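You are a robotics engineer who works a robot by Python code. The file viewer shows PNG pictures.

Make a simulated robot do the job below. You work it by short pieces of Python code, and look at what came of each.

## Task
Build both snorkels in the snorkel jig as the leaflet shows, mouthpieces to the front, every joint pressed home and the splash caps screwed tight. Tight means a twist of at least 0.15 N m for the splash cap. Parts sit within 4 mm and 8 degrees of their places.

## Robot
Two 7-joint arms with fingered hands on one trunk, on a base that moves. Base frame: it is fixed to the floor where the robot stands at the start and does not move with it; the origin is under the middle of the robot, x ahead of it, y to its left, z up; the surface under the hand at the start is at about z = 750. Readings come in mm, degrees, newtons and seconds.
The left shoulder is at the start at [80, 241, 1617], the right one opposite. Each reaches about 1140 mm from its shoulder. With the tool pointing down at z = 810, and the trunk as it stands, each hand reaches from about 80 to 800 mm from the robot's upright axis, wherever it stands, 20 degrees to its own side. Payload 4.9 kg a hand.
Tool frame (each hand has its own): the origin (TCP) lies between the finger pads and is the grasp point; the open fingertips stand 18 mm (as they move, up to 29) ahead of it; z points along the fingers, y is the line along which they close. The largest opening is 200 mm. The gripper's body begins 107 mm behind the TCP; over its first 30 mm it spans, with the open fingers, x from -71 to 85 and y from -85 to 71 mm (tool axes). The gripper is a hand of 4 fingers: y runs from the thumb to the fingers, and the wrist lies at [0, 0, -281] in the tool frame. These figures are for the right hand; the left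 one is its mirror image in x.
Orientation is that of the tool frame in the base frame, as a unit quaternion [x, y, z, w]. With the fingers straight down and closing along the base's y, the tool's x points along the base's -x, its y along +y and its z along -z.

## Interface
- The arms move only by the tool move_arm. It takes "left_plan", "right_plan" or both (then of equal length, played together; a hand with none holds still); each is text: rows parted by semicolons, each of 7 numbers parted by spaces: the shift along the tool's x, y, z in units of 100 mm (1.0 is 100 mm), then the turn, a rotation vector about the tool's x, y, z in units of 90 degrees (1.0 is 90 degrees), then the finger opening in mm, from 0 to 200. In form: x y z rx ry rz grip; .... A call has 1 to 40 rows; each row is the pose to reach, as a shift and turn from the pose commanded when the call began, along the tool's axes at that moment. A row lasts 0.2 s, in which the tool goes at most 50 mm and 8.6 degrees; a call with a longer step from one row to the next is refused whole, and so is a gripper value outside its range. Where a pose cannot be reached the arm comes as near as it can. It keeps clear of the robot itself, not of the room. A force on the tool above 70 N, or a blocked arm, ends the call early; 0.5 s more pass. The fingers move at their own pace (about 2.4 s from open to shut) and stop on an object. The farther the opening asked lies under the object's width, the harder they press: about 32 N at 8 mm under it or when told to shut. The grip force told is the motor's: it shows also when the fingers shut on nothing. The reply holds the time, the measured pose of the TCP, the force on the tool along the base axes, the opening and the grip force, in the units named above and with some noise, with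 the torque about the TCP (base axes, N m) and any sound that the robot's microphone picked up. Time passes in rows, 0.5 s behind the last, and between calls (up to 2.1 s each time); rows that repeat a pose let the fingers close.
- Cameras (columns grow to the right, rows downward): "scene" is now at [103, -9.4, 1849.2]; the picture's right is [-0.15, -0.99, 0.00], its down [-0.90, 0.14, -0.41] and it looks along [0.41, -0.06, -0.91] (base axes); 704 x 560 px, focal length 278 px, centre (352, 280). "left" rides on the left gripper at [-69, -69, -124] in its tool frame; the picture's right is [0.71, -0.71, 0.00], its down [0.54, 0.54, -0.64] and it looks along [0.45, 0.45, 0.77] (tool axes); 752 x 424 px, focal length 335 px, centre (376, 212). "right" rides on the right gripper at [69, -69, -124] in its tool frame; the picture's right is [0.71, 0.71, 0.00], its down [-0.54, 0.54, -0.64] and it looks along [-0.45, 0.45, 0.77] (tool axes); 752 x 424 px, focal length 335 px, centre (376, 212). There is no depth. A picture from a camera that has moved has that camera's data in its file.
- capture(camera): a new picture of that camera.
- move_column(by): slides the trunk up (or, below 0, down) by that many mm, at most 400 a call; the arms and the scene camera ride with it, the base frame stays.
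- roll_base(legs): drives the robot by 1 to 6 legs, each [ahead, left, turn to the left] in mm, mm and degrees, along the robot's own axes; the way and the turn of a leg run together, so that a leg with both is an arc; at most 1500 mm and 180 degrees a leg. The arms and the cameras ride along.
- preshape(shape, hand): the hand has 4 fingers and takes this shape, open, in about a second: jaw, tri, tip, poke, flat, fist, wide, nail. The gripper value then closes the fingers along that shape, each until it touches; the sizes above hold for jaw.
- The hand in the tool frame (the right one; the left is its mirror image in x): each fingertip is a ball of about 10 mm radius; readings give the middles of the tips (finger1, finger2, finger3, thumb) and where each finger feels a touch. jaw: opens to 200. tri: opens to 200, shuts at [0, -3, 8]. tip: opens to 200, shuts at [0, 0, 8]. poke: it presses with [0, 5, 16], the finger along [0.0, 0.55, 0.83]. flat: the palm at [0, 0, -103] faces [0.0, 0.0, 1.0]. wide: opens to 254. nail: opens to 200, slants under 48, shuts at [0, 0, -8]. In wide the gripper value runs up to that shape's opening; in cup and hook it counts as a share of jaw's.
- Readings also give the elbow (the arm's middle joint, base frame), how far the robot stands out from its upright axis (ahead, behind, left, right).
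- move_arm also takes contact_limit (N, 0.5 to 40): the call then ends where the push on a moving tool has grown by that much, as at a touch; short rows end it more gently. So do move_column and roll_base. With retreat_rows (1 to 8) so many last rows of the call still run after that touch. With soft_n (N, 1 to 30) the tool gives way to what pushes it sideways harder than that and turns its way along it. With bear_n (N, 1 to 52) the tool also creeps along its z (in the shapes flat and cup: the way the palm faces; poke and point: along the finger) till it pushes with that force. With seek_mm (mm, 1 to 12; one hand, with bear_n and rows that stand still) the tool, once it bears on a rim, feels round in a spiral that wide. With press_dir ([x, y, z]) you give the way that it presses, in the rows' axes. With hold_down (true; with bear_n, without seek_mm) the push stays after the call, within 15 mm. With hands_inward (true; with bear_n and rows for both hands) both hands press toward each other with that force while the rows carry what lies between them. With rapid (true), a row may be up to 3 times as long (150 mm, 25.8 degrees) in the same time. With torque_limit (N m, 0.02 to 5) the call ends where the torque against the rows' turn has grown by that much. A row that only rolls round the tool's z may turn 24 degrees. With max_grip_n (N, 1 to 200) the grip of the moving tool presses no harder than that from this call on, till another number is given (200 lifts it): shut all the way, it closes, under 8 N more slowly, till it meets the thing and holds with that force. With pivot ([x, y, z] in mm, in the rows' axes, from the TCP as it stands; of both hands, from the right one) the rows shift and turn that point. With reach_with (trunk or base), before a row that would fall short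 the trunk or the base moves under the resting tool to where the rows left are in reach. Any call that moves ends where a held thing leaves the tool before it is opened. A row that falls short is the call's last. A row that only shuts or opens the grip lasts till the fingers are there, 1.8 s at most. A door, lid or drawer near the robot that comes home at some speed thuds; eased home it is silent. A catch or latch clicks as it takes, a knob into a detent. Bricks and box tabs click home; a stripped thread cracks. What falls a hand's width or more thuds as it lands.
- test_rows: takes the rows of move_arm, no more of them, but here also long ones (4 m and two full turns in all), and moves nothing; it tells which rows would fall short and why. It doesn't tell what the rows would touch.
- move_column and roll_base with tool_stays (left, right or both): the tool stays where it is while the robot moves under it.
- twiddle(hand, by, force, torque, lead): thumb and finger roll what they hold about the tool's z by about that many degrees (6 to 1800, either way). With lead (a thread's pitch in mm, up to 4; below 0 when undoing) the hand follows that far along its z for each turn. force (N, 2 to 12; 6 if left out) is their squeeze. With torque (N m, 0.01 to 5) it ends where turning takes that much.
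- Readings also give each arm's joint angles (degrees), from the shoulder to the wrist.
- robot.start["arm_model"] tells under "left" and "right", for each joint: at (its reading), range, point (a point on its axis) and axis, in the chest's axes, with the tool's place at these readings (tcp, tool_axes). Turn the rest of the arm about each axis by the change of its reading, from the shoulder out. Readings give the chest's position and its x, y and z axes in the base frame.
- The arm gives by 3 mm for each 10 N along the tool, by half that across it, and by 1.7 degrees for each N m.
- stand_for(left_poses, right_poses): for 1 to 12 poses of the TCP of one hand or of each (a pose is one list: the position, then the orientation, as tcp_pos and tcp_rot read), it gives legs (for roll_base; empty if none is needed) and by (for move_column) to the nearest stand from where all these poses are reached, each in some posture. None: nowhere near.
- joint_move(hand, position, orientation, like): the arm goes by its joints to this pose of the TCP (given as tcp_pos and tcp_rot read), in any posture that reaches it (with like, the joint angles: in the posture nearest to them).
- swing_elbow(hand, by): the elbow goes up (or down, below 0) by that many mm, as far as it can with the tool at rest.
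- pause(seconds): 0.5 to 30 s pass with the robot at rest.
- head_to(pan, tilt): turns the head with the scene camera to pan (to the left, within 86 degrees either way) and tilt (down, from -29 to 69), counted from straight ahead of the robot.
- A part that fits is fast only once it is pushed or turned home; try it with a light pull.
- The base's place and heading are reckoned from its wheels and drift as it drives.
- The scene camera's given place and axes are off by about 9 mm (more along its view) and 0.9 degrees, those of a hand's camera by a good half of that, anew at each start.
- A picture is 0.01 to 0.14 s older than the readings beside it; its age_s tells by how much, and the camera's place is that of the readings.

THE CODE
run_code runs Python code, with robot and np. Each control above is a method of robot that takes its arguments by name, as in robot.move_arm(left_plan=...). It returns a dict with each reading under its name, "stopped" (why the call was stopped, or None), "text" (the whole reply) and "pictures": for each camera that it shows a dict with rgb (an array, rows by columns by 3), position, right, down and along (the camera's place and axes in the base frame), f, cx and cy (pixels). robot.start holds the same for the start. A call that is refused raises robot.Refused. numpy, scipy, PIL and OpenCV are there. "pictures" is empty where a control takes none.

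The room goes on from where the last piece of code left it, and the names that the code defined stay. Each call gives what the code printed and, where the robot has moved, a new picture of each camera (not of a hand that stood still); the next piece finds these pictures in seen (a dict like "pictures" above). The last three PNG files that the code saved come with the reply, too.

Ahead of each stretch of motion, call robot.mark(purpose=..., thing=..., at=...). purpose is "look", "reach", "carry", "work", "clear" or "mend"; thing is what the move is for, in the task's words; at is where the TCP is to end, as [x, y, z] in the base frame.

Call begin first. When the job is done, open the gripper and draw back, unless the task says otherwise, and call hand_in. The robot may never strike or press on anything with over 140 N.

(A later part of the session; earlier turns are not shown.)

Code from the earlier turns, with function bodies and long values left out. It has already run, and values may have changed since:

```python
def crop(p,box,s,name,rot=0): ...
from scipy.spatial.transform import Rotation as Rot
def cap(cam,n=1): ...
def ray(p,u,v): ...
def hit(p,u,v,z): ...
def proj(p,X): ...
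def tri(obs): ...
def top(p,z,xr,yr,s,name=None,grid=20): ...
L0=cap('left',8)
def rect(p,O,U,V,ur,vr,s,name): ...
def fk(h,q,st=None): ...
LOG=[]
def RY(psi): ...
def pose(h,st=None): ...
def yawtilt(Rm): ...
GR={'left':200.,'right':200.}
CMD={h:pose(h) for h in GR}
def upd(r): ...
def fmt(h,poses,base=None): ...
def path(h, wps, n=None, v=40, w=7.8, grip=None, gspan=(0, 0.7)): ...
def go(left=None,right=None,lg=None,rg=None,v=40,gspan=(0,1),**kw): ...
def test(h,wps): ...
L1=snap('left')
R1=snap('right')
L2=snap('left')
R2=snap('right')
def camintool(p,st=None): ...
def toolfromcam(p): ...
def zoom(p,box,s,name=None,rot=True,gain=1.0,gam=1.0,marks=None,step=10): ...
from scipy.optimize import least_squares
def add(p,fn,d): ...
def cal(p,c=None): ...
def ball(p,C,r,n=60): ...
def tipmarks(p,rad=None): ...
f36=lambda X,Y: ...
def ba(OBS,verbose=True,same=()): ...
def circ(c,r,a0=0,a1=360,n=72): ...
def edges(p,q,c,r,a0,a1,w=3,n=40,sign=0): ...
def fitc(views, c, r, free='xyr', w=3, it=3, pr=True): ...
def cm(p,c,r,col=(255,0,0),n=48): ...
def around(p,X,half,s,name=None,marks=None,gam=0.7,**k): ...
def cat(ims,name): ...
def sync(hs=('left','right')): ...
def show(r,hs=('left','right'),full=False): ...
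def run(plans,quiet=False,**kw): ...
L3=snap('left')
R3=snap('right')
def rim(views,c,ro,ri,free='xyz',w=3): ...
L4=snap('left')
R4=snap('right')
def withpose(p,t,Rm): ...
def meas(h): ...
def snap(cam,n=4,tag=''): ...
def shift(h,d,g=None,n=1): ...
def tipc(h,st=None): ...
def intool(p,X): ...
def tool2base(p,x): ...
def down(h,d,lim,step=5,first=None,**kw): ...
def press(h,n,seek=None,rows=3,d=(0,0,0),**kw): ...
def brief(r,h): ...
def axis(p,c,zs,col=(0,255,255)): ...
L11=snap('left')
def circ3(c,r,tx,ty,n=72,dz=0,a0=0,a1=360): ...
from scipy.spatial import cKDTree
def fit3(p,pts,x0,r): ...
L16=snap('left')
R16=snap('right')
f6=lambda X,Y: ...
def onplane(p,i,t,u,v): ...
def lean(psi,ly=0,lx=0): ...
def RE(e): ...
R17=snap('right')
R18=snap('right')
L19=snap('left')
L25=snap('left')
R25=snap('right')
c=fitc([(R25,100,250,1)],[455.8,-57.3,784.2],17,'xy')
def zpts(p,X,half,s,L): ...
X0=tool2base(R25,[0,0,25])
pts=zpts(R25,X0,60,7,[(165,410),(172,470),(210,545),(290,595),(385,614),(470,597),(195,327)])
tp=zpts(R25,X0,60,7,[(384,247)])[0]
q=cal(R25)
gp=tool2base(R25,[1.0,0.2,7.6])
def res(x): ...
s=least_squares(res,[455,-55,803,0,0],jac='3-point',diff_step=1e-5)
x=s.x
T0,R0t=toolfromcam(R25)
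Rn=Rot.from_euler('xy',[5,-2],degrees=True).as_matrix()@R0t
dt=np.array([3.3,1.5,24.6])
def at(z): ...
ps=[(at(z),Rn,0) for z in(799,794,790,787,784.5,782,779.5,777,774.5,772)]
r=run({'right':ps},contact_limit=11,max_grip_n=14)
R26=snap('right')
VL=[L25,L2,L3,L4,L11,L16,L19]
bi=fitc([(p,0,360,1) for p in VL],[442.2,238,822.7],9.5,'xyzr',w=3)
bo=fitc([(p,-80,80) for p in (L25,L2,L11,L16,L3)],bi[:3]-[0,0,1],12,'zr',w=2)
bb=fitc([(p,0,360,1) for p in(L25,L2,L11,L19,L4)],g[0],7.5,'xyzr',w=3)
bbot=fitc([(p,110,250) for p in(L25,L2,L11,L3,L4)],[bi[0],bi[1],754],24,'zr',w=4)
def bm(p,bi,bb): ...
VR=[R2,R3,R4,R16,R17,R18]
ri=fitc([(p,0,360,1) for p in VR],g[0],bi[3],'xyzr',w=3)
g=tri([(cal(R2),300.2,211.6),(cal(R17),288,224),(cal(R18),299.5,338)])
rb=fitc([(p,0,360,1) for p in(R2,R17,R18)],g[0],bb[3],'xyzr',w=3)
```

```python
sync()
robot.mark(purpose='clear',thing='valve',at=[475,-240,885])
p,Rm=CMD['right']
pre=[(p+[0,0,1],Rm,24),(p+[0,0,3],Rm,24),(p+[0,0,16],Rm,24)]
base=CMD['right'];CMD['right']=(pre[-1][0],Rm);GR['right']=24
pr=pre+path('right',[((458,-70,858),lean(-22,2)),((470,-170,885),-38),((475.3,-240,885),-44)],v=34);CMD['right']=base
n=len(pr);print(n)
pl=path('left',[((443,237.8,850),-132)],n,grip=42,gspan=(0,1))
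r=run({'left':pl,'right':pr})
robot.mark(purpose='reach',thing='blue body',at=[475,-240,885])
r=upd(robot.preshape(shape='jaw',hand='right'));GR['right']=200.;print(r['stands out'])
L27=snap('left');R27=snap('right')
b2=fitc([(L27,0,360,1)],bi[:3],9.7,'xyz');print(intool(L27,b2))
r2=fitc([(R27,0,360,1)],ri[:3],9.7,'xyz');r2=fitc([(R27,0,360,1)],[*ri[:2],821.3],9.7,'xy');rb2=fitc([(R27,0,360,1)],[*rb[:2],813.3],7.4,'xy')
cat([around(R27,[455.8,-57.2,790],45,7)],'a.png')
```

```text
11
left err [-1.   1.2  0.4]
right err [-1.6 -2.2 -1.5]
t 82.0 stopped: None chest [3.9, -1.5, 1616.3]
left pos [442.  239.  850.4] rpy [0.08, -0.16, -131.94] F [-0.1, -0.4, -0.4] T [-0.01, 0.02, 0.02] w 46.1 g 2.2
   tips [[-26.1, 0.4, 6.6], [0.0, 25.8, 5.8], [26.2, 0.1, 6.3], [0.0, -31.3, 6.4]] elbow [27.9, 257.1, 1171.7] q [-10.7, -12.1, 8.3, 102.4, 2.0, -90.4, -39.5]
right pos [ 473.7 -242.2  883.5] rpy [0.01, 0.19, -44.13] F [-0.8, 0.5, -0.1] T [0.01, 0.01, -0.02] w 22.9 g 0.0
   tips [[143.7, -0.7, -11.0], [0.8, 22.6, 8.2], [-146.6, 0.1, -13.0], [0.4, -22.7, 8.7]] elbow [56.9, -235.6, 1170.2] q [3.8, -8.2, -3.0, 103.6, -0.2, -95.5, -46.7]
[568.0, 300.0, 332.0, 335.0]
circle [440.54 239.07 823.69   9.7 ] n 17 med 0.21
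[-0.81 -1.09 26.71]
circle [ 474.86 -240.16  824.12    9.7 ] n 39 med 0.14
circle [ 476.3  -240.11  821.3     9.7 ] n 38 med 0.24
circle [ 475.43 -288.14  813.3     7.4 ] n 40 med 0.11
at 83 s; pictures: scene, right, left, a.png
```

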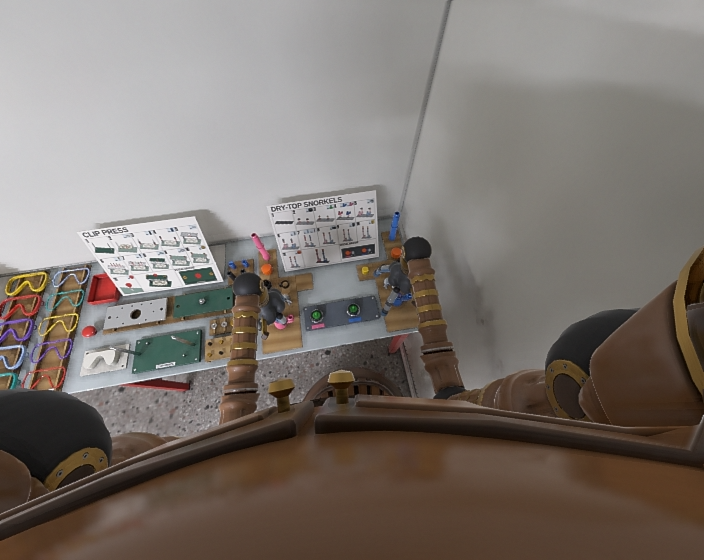

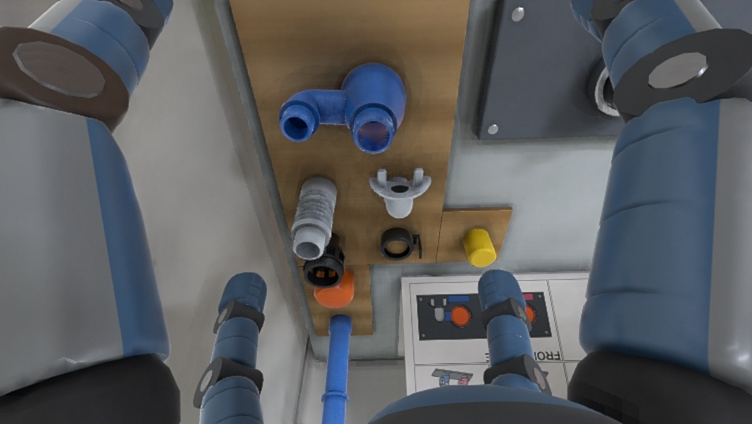

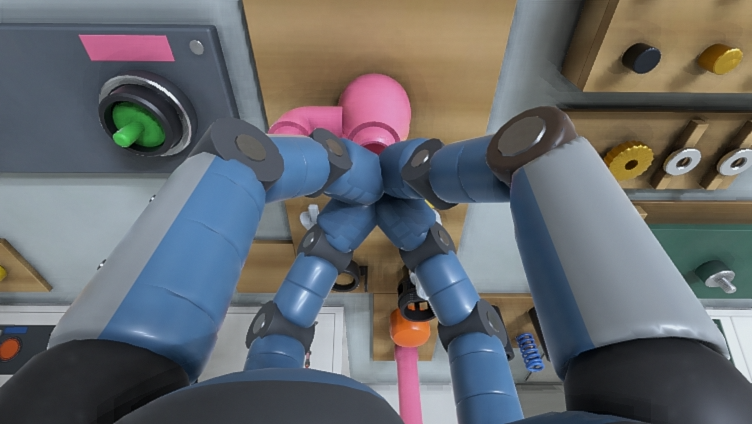

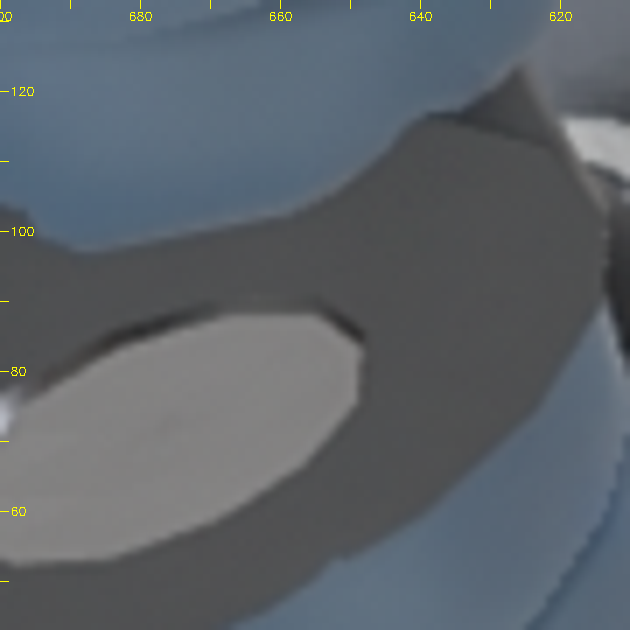

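```python
print(LOG[-1]['text'])
S27=snap('scene');zoom(S27,(295,290,385,335),12,'a.png',rot=False);
```

```text
t: 82.9
left_tcp_pos: [441.3, 238.8, 850.3]
left_tcp_rot: [0.913, 0.407, -0.002, 0.001]
left_force: [-0.4, 0.6, 0.4]
left_ft_torque: [-0.03, 0.02, 0.02]
left_gripper_width: 37.0
left_grasp_force: 25.4
left_shape: jaw
left_fingertips: [[-9.2, -2.1, -2.9], [0.2, 10.0, -2.0], [9.4, -1.9, -2.3], [-0.1, -14.6, 0.1]]
left_joint angles: [-10.7, -12.1, 8.3, 102.3, 2.0, -90.4, -39.5]
left_elbow: [27.9, 257.1, 1171.7]
right_tcp_pos: [473.1, -241.2, 883.3]
right_tcp_rot: [0.376, 0.927, 0.0, -0.002]
right_force: [0.0, -0.3, -0.5]
right_ft_torque: [0.01, 0.02, 0.05]
right_gripper_width: 189.2
right_grasp_force: 0.1
right_shape: jaw
right_fingertips: [[110.1, -0.9, 8.3], [-0.5, 107.4, 9.0], [-109.6, 0.6, 8.0], [0.2, -108.2, 9.3]]
right_joint angles: [3.8, -8.2, -3.1, 103.6, -0.3, -95.5, -46.6]
right_elbow: [56.9, -235.6, 1170.2]
trunk travel left (down, up): [-635.0, 205.0]
robot x, y, heading: [-6.0, 2.3, 0.2]
stands out: [568.0, 300.0, 332.0, 335.0]
chest position: [3.9, -1.4, 1616.3]
chest axes: [[1.0, 0.0, -0.002], [0.0, 1.0, -0.0001], [0.002, 0.0001, 1.0]]
head pan, tilt: [-8.7, 65.4]
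at 83 s; pictures: a.png
```

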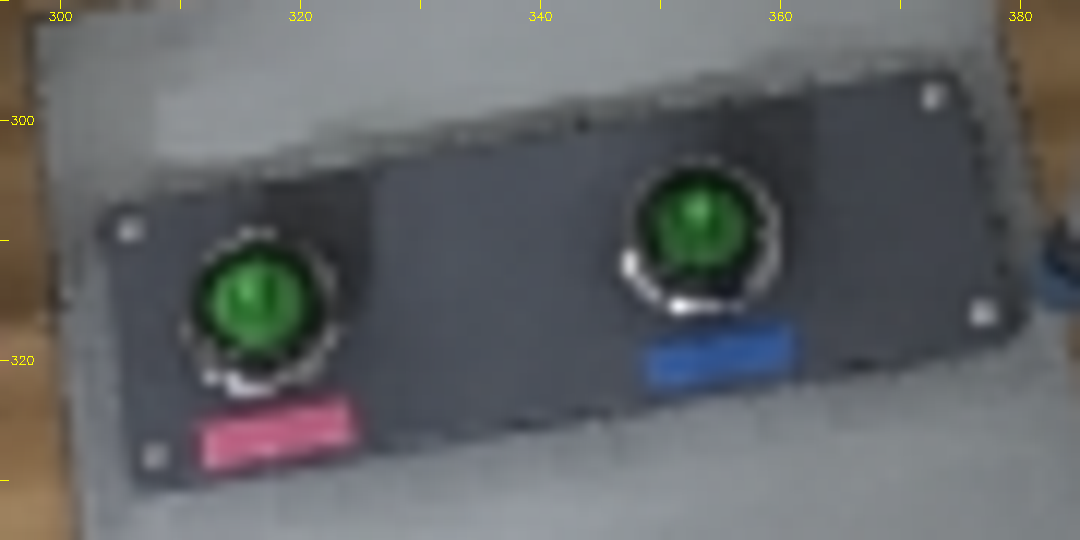

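```python
def ramp(ps,g0,g1,rate=13,start=0):
    out=[]
    for i,(p,Rm,g) in enumerate(ps):
        k=max(0,i+1-start)
        g=g1 if g1>=g0 and k>0 else max(g1,g0-rate*k) if g1<g0 else g0
        out.append((p,Rm,g))
    return out
sync(['right'])
pr=ramp(path('right',[((475.4,-240.1,846),-44.5)],13),195,44,12.5)
pl=[(CMD['left'][0]+[0.5,-1,-4*min(1,i/12)],CMD['left'][1],46) for i in range(13)]
r=run({'left':pl,'right':pr})
L28=snap('left');R28=snap('right')
b2=fitc([(L28,110,250,1)],[*bi[:2],821.3],9.7,'xy');print(intool(L28,b2))
r2=fitc([(R28,110,250,1)],[*ri[:2],821.3],9.7,'xy');print(intool(R28,r2))
```

```text
left err [ 0.  -0.8  0.5]
right err [1.  1.1 0.4]
t 86.1 stopped: None chest [4.0, -1.4, 1616.3]
left pos [443.5 236.  846.5] rpy [0.06, -0.39, -131.97] F [0.0, -0.4, 0.3] T [0.01, 0.0, 0.02] w 45.7 g 0.1
   tips [[-32.3, 0.6, 8.0], [-0.5, 32.1, 7.7], [33.3, 0.1, 7.7], [0.0, -32.2, 8.5]] elbow [29.0, 257.2, 1171.9] q [-10.8, -12.0, 8.1, 101.7, 1.9, -89.9, -39.2]
right pos [ 476.4 -239.   846.4] rpy [-0.16, -0.11, -44.39] F [0.5, 0.4, -0.6] T [-0.01, 0.01, 0.02] w 46.5 g 6.2
   tips [[30.1, 0.3, 7.1], [0.0, 28.8, 7.2], [-29.3, -0.2, 7.5], [0.1, -33.4, 6.9]] elbow [61.3, -238.4, 1168.2] q [3.5, -7.6, -3.3, 97.7, -0.7, -90.1, -45.8]
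circle [442.93 237.33 821.3    9.7 ] n 39 med 0.1
[ 0.78 -1.4  25.2 ]
circle [ 476.79 -240.15  821.3     9.7 ] n 40 med 0.19
[-1.05 -0.49 25.07]
at 86 s; pictures: scene, right, left
```

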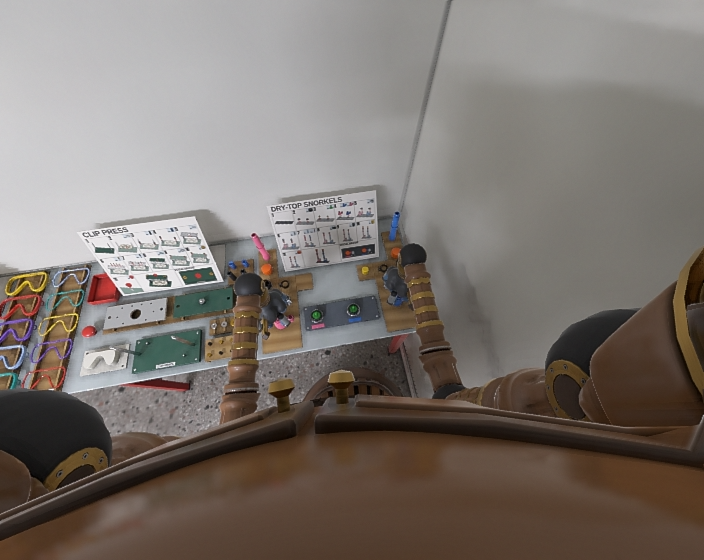

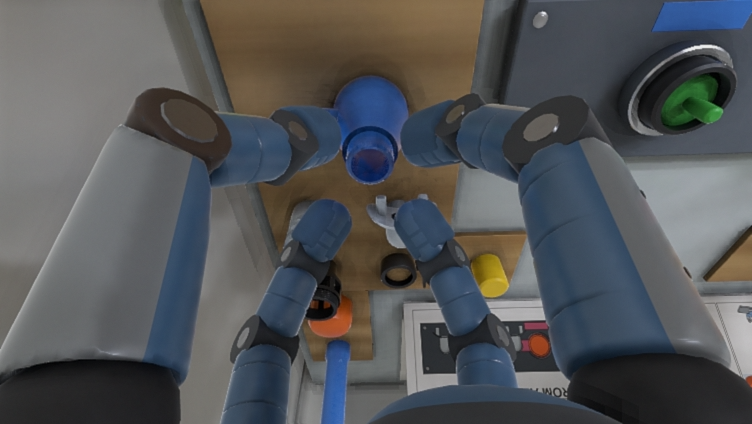

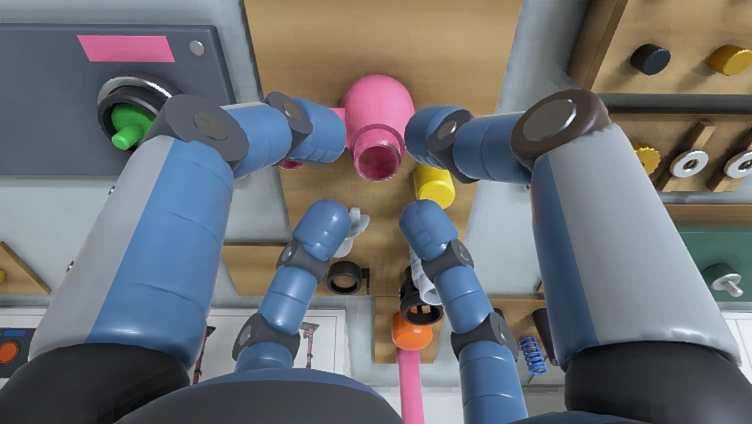

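```python
sync()
robot.mark(purpose='reach',thing='bodies',at=[442.9,237.3,824])
def seq(h,tgt,zs,gs,Rm=None):
    Rm=CMD[h][1] if Rm is None else Rm
    return [(np.array([tgt[0],tgt[1],z],float),Rm,g) for z,g in zip(zs,gs)]
zs=[841,832,826,824,824,824,824];gs=[50,50,50,50,12,12,12]
r=run({'left':seq('left',(442.9,237.4),zs,gs,RY(-132)),'right':seq('right',(476.5,-240.1),zs,gs,RY(-44.4))},max_grip_n=28)
L29=snap('left');R29=snap('right')
cat([around(p,tool2base(p,[0,0,25]),(95,75),3.6) for p in(L29,R29)],'a.png')
```

```text
left err [ 0.2  0.3 -0.4]
right err [ 0.2 -0.4  0.2]
t 88.7 stopped: None chest [4.0, -1.4, 1616.2]
left pos [443.1 237.7 823.6] rpy [0.25, 0.29, -132.07] F [-0.3, 0.1, -0.1] T [-0.02, -0.01, 0.03] w 22.8 g 19.7
   tips [[-17.7, -1.4, 6.6], [-1.0, 19.0, 6.7], [18.2, -0.1, 6.2], [-0.8, -19.0, 6.7]] elbow [29.0, 257.2, 1171.9] q [-10.8, -12.0, 8.0, 98.7, 1.5, -86.3, -39.1]
right pos [ 476.7 -240.5  824.2] rpy [-0.19, -0.05, -44.46] F [-0.1, 0.5, 0.0] T [0.01, 0.01, 0.02] w 19.5 g 27.7
   tips [[19.6, 0.9, 7.6], [-1.4, 19.6, 7.5], [-17.7, 0.4, 6.4], [0.5, -17.8, 7.1]] elbow [65.1, -238.2, 1168.6] q [3.5, -7.3, -3.2, 94.4, -0.6, -87.1, -45.8]
  * left_mean force [0.42, -0.03, -0.02]
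  * left_touch [[-15.6, -0.4, 13.1], [-1.5, 12.7, 7.5], [14.6, 1.5, 15.1], [1.0, -12.0, 6.8]]
  * right_mean force [0.11, -0.2, -0.09]
  * right_touch [[14.1, 2.2, 12.9], [-0.9, 14.0, 7.8], [-14.5, 0.2, 12.0], [-0.7, -10.4, 6.7]]
at 89 s; pictures: scene, right, left, a.png
```

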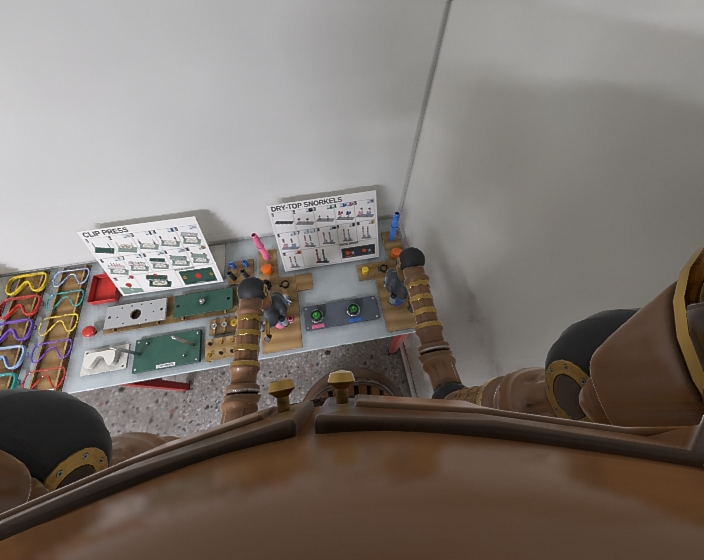

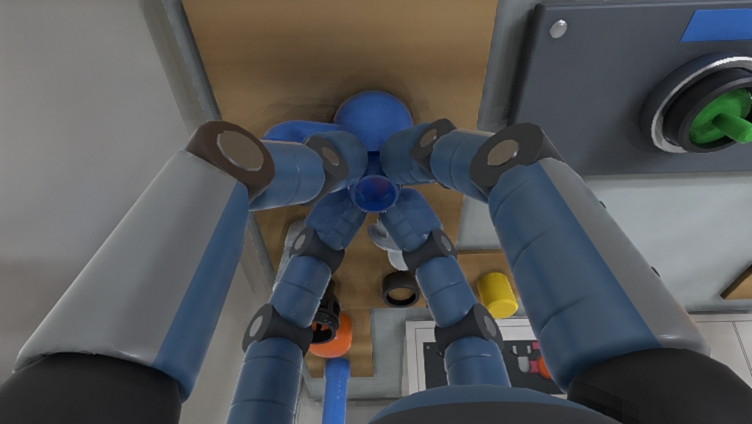

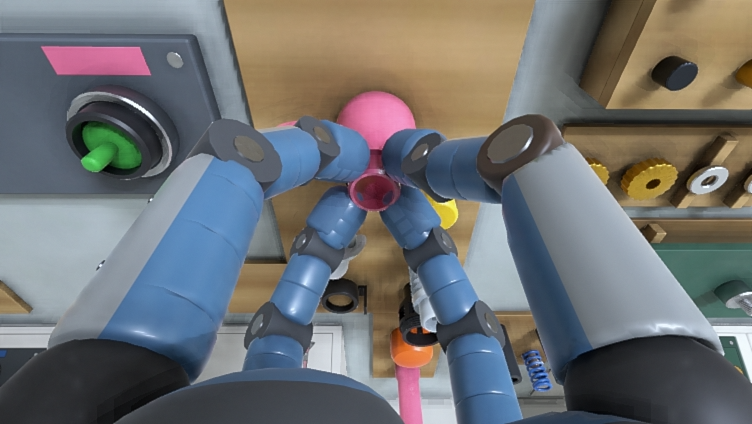

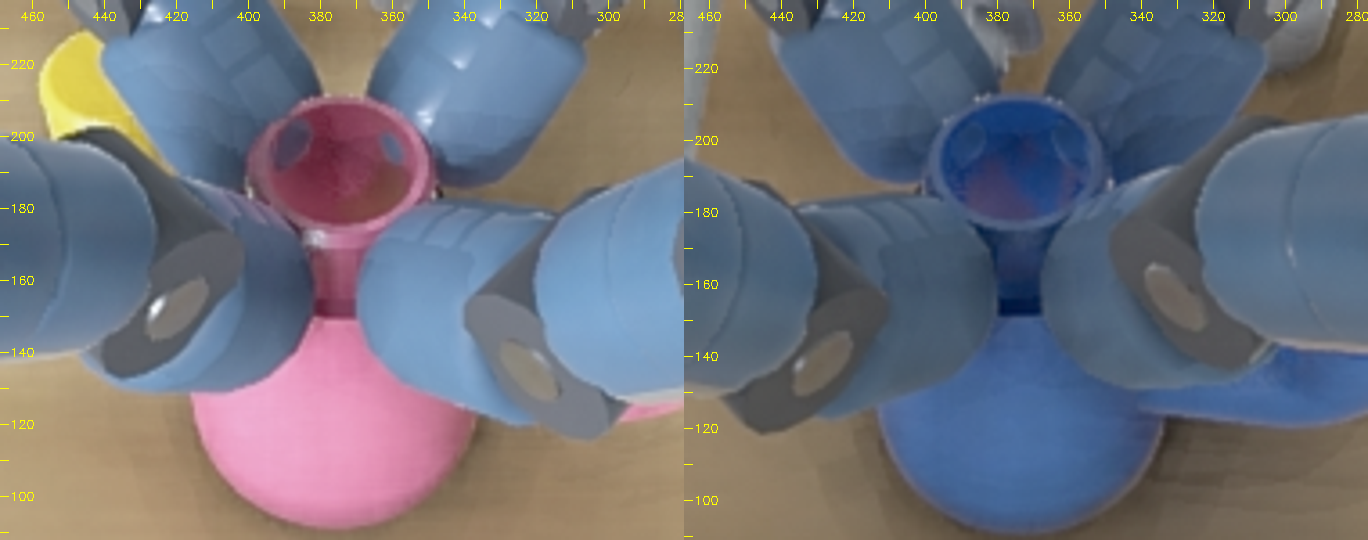

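```python
refL=fitc([(L28,125,235)],[*b2[:2],756],24.5,'z');refR=fitc([(R28,125,235)],[*r2[:2],756],24.5,'z')
robot.mark(purpose='carry',thing='pink body',at=[449.4,92.3,882])
r=go(left=[((443,232,865),-132),((446,170,892),-132.3),((449.4,92.3,884),-132.5)],right=[((476.5,-237,862),-44),((468,-180,890),-42.7)],v=32)
L30=snap('left');R30=snap('right')
for p,ref in((L30,refL),(R30,refR)):
    t=fitc([(p,0,360,1)],tool2base(p,[0,0,0]),9.7,'xyz',w=4);print(intool(p,t))
cat([around(L30,tool2base(L30,[0,0,50]),(95,85),5,marks=[cm(L30,[449.4,92.3,771.5],26.7),cm(L30,[449.4,92.3,784.2],17)])],'a.png')
```

```text
circle [442.93 237.33 757.66  24.5 ] n 34 med 0.1
circle [ 476.79 -240.15  757.32   24.5 ] n 40 med 0.1
left err [ 0.2  1.1 -0.9]
right err [-0.6 -0.6  0.6]
t 90.9 stopped: None chest [4.2, -1.7, 1616.3]
left pos [449.6  93.4 883.1] rpy [-0.36, 0.27, -132.52] F [-0.1, 1.1, -0.6] T [0.0, 0.0, -0.02] w 22.8 g 19.4
   tips [[-18.4, 1.0, 7.3], [-0.4, 19.5, 7.0], [18.1, 0.7, 7.7], [-0.8, -19.0, 6.7]] elbow [60.6, 245.6, 1167.1] q [-17.3, -7.7, -4.2, 103.1, -1.0, -95.5, -21.1]
right pos [ 467.4 -180.6  890.6] rpy [0.21, 0.03, -43.06] F [-0.1, 0.3, -0.9] T [-0.01, -0.01, -0.02] w 19.5 g 27.8
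   tips [[19.4, -0.4, 7.2], [0.7, 20.5, 7.9], [-17.7, 0.4, 6.4], [0.5, -17.8, 7.1]] elbow [50.5, -234.4, 1166.9] q [0.1, -8.7, -7.7, 104.8, -1.0, -95.9, -39.5]
  * left_touch [[-14.9, -0.1, 13.8], [0.0, 13.1, 6.8], [15.1, 1.3, 13.4], [0.7, -12.1, 6.5]]
  * right_touch [[14.1, 1.7, 12.9], [-1.4, 13.5, 7.0], [-13.7, -1.1, 12.1], [-0.2, -11.5, 7.6]]
circle [450.85  93.39 882.21   9.7 ] n 39 med 0.21
[0.87 0.96 0.93]
circle [ 468.87 -179.29  888.99    9.7 ] n 39 med 0.11
[-0.18  1.97  1.57]
at 91 s; pictures: scene, right, left, a.png
```

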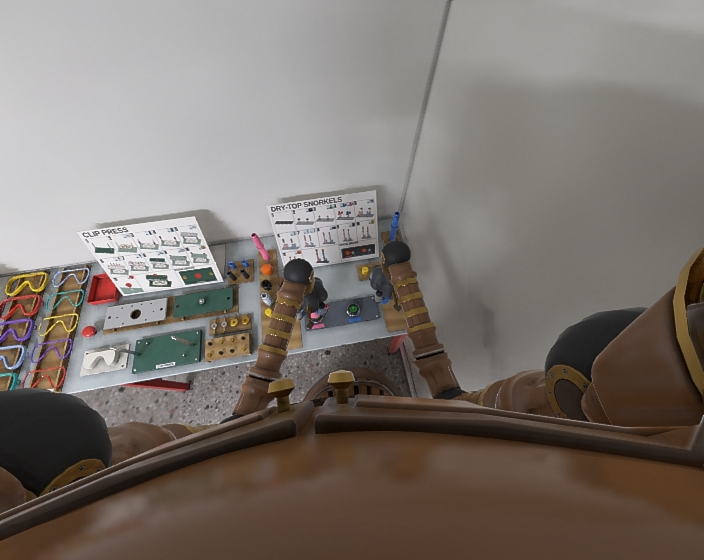

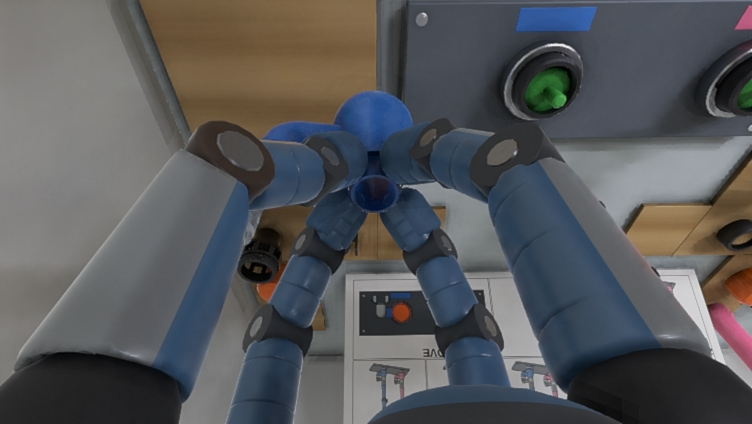

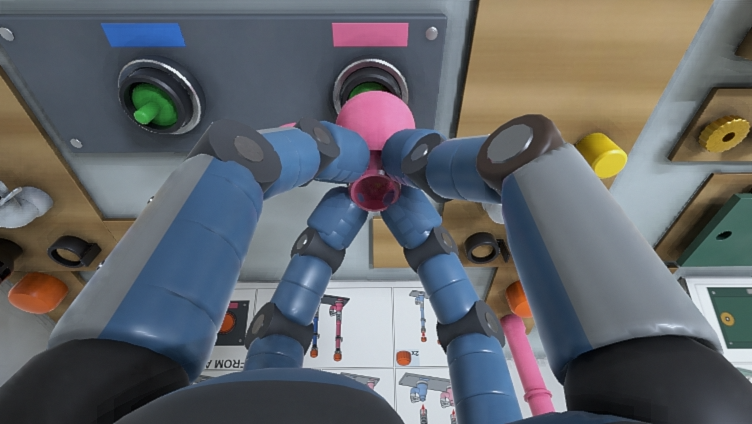

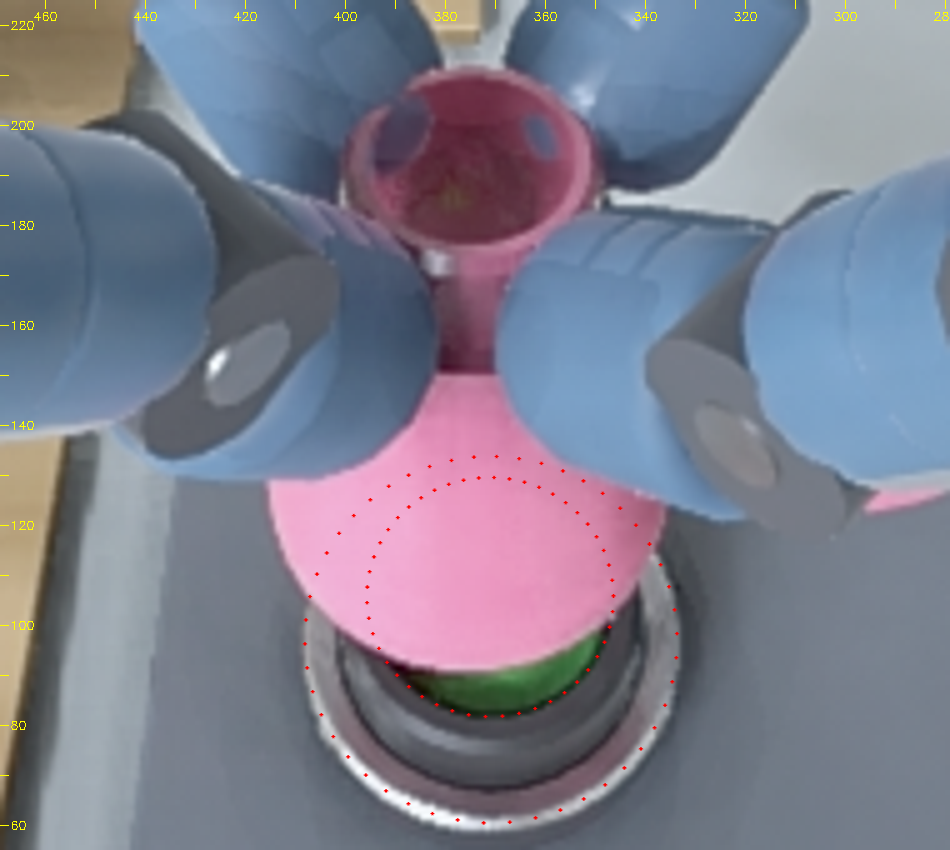

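```python
def heldtop(p,r,z0=0,w=4,sg=1,arcs=((0,360),)):
    # rim of a held part, taken to lie on the tool's axis
    t=fitc([(p,a,b,sg) for a,b in arcs],tool2base(p,[0,0,z0]),r,'xyz',w=w,pr=False)
    o=intool(p,cal(p)['position']);x=intool(p,t);d=x-o
    k=-(o[:2]@d[:2])/(d[:2]@d[:2]);y=o+k*d
    print('free',x,'on axis',np.round(y,2),'r',round(r*k,2));return y
y=heldtop(L30,9.7)
bt=fitc([(L30,115,245)],tool2base(L30,[0,0,y[2]+63.6]),24.5,'xy');print(intool(L30,bt))
c=fitc([(L30,110,250,-1)],[449.4,92.3,771.5],26.7,'xy');c2=fitc([(L30,140,220,-1)],[449.4,92.3,784.2],17,'xy');print(intool(L30,c),intool(L30,c2))
y2=heldtop(R30,9.7)
bt2=fitc([(R30,115,245)],tool2base(R30,[0,0,y2[2]+63.9]),24.5,'xy');print(intool(R30,bt2))
```

```text
free [0.87 0.96 0.93] on axis [-0.05  0.05 -0.8 ] r 9.57
circle [449.64  94.41 820.35  24.5 ] n 38 med 0.19
[ 0.51 -0.24 62.8 ]
circle [448.28  92.27 771.5   26.7 ] n 40 med 0.18
circle [450.41  91.71 784.2   17.  ] n 37 med 0.2
[ -2.21   0.5  111.64] [-1.12  2.37 98.93]
free [-0.18  1.97  1.57] on axis [ 0.89  0.88 -0.45] r 9.54
circle [ 467.87 -179.7   827.11   24.5 ] n 34 med 0.26
[ 0.25  0.76 63.45]
at 91 s; pictures: none, as the robot has not moved
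```

```python
def place(h,pic,xt,xy,Rn,zs,lim,**kw):
    # bring the tool point xt over xy, with the tool at orientation Rn; zs are heights of that point
    CMD[h]=toolfromcam(pic)
    ps=[(np.array([xy[0],xy[1],z],float)-Rn@np.array(xt,float),Rn,GR[h]) for z in zs]
    r=run({h:ps},contact_limit=lim,**kw);brief(r,h);return r
robot.mark(purpose='carry',thing='pink body',at=[449.3,92,840])
r=place('left',L30,[0.5,-0.25,66.5],(449.3,92.0),RY(-132.5),[812,807,802,797,792,788,785,782,779,776,773,770,767],6)
L31=snap('left')
cat([around(L31,tool2base(L31,[0,0,60]),(70,60),7,marks=[cm(L31,[449.4,92.3,771.5],26.7)])],'a.png')
```

```text
t 93.8 stopped: stopped in row 12 (left hand): the force on the tool changed by as much as was asked; the commanded pose now lies on the row's line, as far along as the tool got chest [3.8, -1.3, 1616.2]
left pos [446.8  91.3 842.9] rpy [0.24, 0.11, -132.28] F [-2.6, 3.6, -0.9] T [-0.02, 0.0, 0.04] w 23.4 g 27.7
   tips [[-18.4, 1.0, 7.3], [-0.4, 19.5, 7.0], [18.1, 0.7, 7.7], [-0.3, -18.1, 7.1]] elbow [61.7, 242.3, 1167.2] q [-17.2, -7.8, -4.3, 97.5, -0.6, -89.4, -20.9]
  * left_touch [[-15.0, 0.0, 15.2], [0.1, 13.2, 6.8], [15.5, 1.6, 15.4], [0.7, -11.7, 7.2]]
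  * right_touch [[14.8, 1.1, 12.8], [0.2, 13.9, 8.0], [-13.7, -0.8, 12.0], [1.3, -11.2, 7.3]]
  * heard snap
  * stopped in row 12 (left hand) the force on the tool changed by as much as was asked; the commanded pose now lies on the row's line, as far along as the tool got
['heard: snap', "stopped in row 12 (left hand): the force on the tool changed by as much as was asked; the commanded pose now lies on the row's line, as far along as the tool got"]
at 94 s; pictures: scene, left, a.png
```

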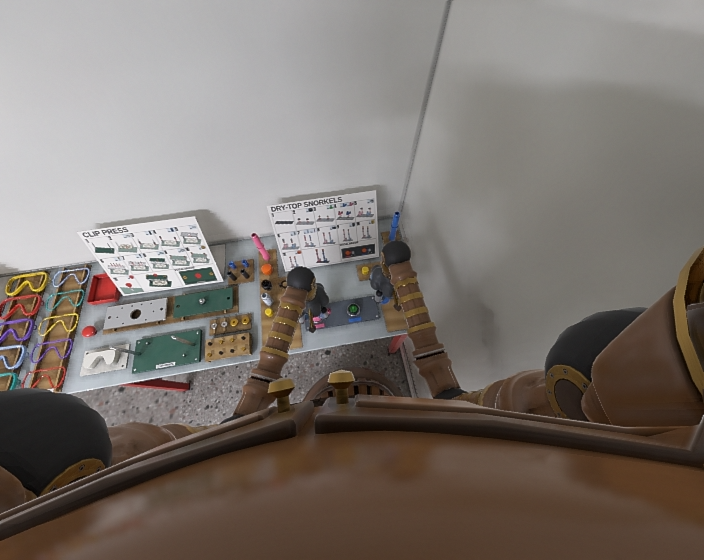

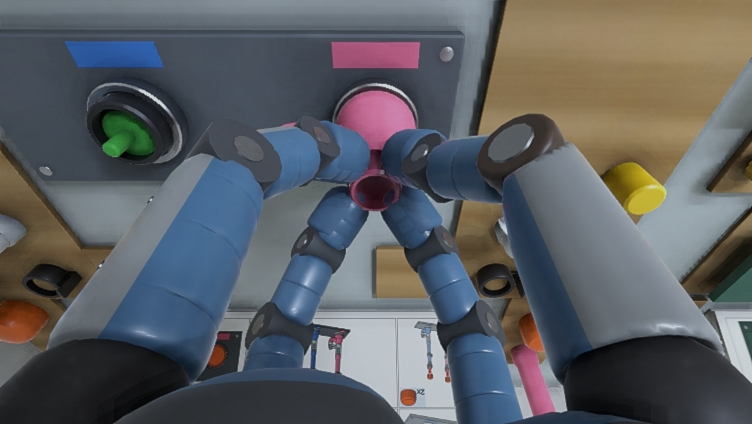

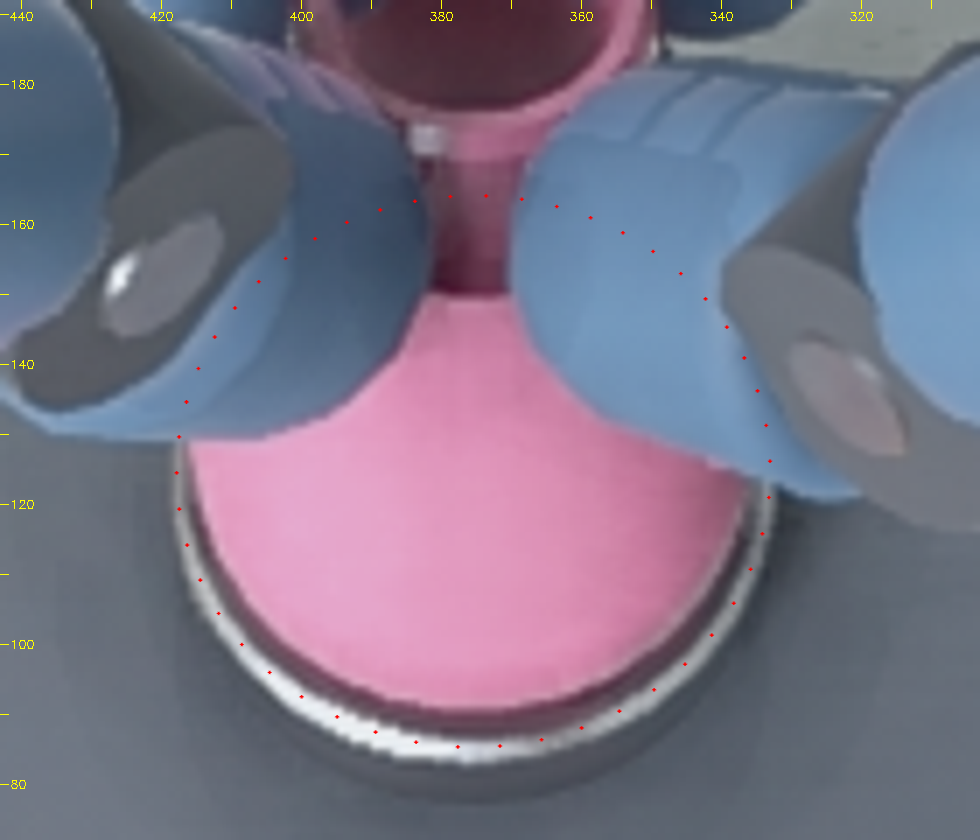

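```python
robot.mark(purpose='work',thing='pink body',at=[448,92,841])
r=down('left',(-0.3,0.8,-12),20,step=2.4);brief(r,'left')
L32=snap('left')
c=fitc([(L31,110,250,-1)],[448.4,92.3,771.5],26.7,'xyz',w=4);print(intool(L31,c));c=fitc([(L32,110,250,-1)],[448.4,92.3,771.5],26.7,'xyz',w=4);print(intool(L32,c))
r=down('left',(0,0,6),5,step=1.2);brief(r,'left')
```

```text
t 95.3 stopped: stopped in row 5 (left hand): the force on the tool changed by as much as was asked; the commanded pose now lies on the row's line, as far along as the tool got chest [3.1, -0.4, 1616.8]
left pos [447.   91.4 842.8] rpy [0.22, 0.05, -132.23] F [-2.8, 0.6, 3.4] T [-0.01, 0.04, 0.12] w 23.2 g 28.3
   tips [[-18.4, -0.7, 7.2], [-0.4, 19.5, 7.0], [17.7, -0.4, 6.5], [0.2, -18.6, 7.0]] elbow [62.6, 244.2, 1169.2] q [-17.1, -7.7, -4.3, 97.4, -0.5, -89.4, -21.0]
  * left_touch [[-15.7, -1.4, 14.3], [-1.3, 12.6, 6.9], [16.1, 0.9, 14.3], [0.7, -12.2, 7.2]]
  * right_touch [[14.6, 1.4, 12.8], [-0.6, 14.7, 7.4], [-13.4, 0.4, 11.9], [1.1, -10.5, 6.9]]
  * stopped in row 5 (left hand) the force on the tool changed by as much as was asked; the commanded pose now lies on the row's line, as far along as the tool got
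["stopped in row 5 (left hand): the force on the tool changed by as much as was asked; the commanded pose now lies on the row's line, as far along as the tool got"]
circle [447.06  92.19 774.76  26.7 ] n 40 med 0.1
[ 0.66 -0.68 68.15]
circle [446.77  92.13 775.45  26.7 ] n 40 med 0.1
[ 0.34 -0.93 67.36]
t 96.5 stopped: stopped in row 3 (left hand): the force on the tool changed by as much as was asked; the commanded pose now lies on the row's line, as far along as the tool got chest [3.4, -0.1, 1617.7]
left pos [446.8  91.6 842.9] rpy [0.31, 0.11, -132.24] F [-0.2, 1.2, -1.7] T [-0.03, 0.05, 0.05] w 23.2 g 27.8
   tips [[-18.4, -0.7, 6.4], [-0.4, 19.5, 7.0], [17.7, -0.4, 6.5], [0.1, -18.2, 6.8]] elbow [62.6, 244.4, 1167.0] q [-17.1, -7.9, -4.3, 97.6, -0.6, -89.3, -21.0]
  * left_touch [[-15.5, -0.3, 16.1], [0.2, 13.5, 6.9], [15.0, 1.3, 14.0], [0.9, -12.0, 7.6]]
  * right_touch [[15.5, 0.7, 13.6], [-0.1, 13.6, 7.7], [-13.9, 0.5, 12.3], [1.5, -11.4, 7.6]]
  * stopped in row 3 (left hand) the force on the tool changed by as much as was asked; the commanded pose now lies on the row's line, as far along as the tool got
["stopped in row 3 (left hand): the force on the tool changed by as much as was asked; the commanded pose now lies on the row's line, as far along as the tool got"]
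at 96 s; pictures: scene
```

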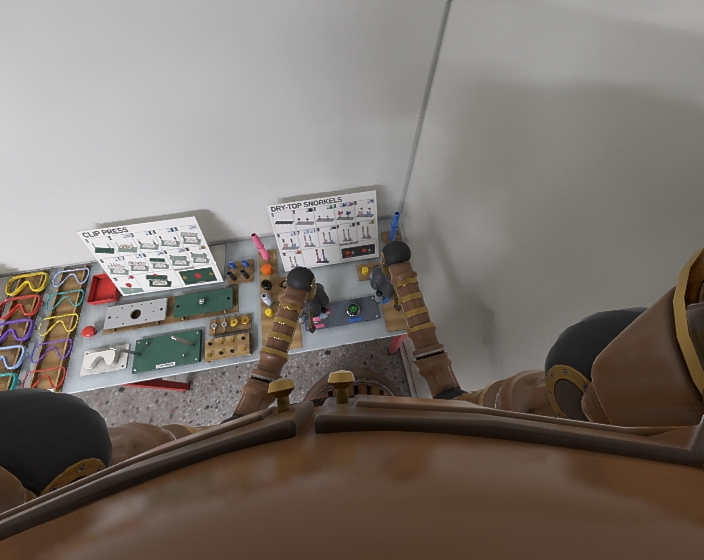

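```python
ML=np.array([541,207,775.]);MR=np.array([556,-217,775.])
def vw(p,X,mm,px,**k):
    D=(np.array(X)-cal(p)['position'])@cal(p)['along'];h=int(mm*335/D*1.15);return around(p,X,h,px/(2*h),**k)
cat([vw(p,ML,42,460) for p in(L1,L25,L11)],'a.png')
cat([vw(p,MR,42,460) for p in(R1,R27,R16)],'b.png')
cat([vw(R25,MR,42,460),vw(R26,MR,42,460),vw(L0,ML,42,460)],'c.png')
```

```text
at 96 s; pictures: a.png, b.png, c.png
```

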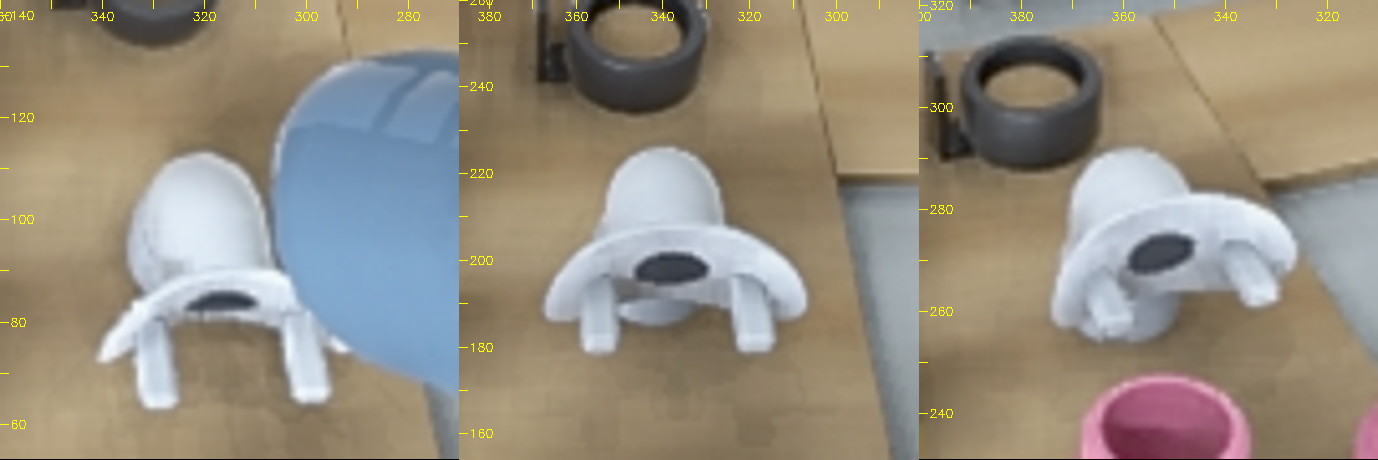

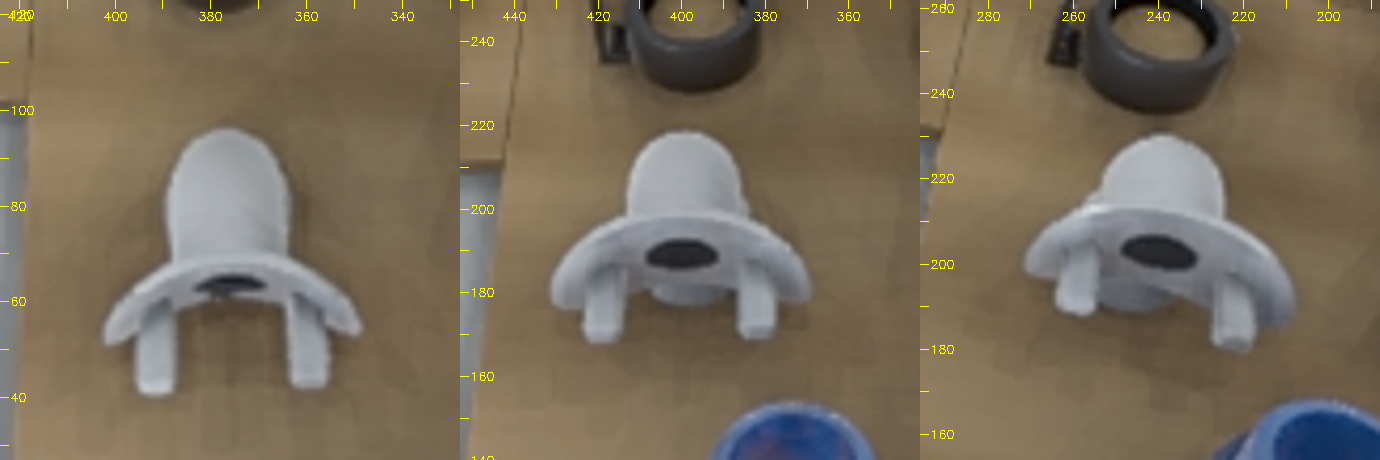

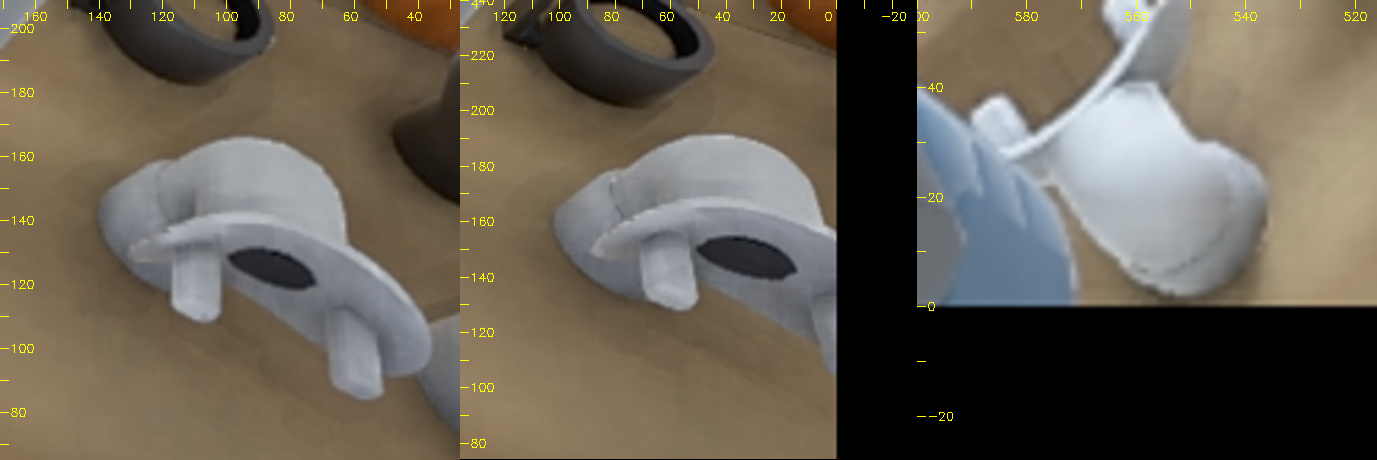

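```python
def vp(p,X,mm,px,k,L):
    D=(np.array(X)-cal(p)['position'])@cal(p)['along'];h=int(mm*335/D*1.15)
    return zpts(p,X,h,px/(2*h),[(a-k*px,b) for a,b in L])
def T3(items,X):
    o=[(cal(p),*vp(p,X,42,460,k,[xy])[0]) for p,k,xy in items];P_,e=tri(o);print(np.round(P_,1),np.abs(e).max());return P_
hR=T3([(R1,0,(230,283)),(R27,1,(682,255)),(R16,2,(1159,252)),(R25,0,(272,268)),(R26,1,(747,258))],MR)
t1R=T3([(R1,0,(155,388)),(R27,1,(603,335)),(R16,2,(1076,307)),(R25,0,(198,310)),(R26,1,(671,298))],MR)
t2R=T3([(R1,0,(311,381)),(R27,1,(758,331)),(R16,2,(1236,343)),(R25,0,(359,387))],MR)
w1R=T3([(R1,0,(107,341)),(R27,1,(553,300)),(R16,2,(1026,268)),(R25,0,(130,252)),(R26,1,(594,251))],MR)
w2R=T3([(R1,0,(360,330)),(R27,1,(809,294)),(R16,2,(1293,316)),(R25,0,(430,365))],MR)
hL=T3([(L1,0,(222,301)),(L25,1,(672,268)),(L11,2,(1161,253))],ML)
t1L=T3([(L1,0,(159,401)),(L25,1,(599,345)),(L11,2,(1113,327))],ML)
t2L=T3([(L1,0,(311,396)),(L25,1,(755,344)),(L11,2,(1262,296))],ML)
print('yaw',np.degrees(np.arctan2(t2R[0]-t1R[0],t1R[1]-t2R[1])),np.degrees(np.arctan2(t2L[0]-t1L[0],t1L[1]-t2L[1])))
def mmodel(c,yaw,zb=754.5,H=33,Rb=15,rt=12,rs=13,hs=15,n=28):
    pts=[circ([0,0,0],rs,n=n),circ([0,0,hs],rs,n=n)]
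    for a in np.radians([0,22,45,68,90]):
        cc=np.array([-Rb+Rb*np.cos(a),0,H-Rb+Rb*np.sin(a)]);t=np.linspace(0,2*np.pi,n,endpoint=False)
        pts.append(cc+rt*(np.outer(np.cos(t),[np.cos(a),0,np.sin(a)])+np.outer(np.sin(t),[0,1,0])))
    return np.vstack(pts)@Rot.from_euler('z',yaw,degrees=True).as_matrix().T+[c[0],c[1],zb]
sR=fitc([(R3,130,230),(R4,130,230),(R25,30,150),(R26,30,150),(R2,140,220)],[hR[0]+20,hR[1]+1,756],13,'xyr',w=5)
M=mmodel(sR,2.5,H=hR[2]-754.5)
cat([vw(p,MR,42,460,marks=[(proj(cal(p),M),(255,0,0),1)]) for p in(R1,R3,R25)],'a.png')
```

```text
[ 541.9 -217.8  784.9] 1.5
[ 523.3 -204.   784.9] 1.2
[ 524.8 -233.3  784.6] 0.8
[ 532.3 -193.8  781. ] 1.5
[ 532.7 -242.5  787.8] 2.9
[522.5 211.1 784.7] 1.0
[504.  225.6 784.9] 0.7
[504.7 196.4 785.1] 1.0
yaw 2.888152503435127 1.463919777920535
circle [ 562.55 -216.44  756.     13.1 ] n 195 med 0.41
at 96 s; pictures: a.png
```

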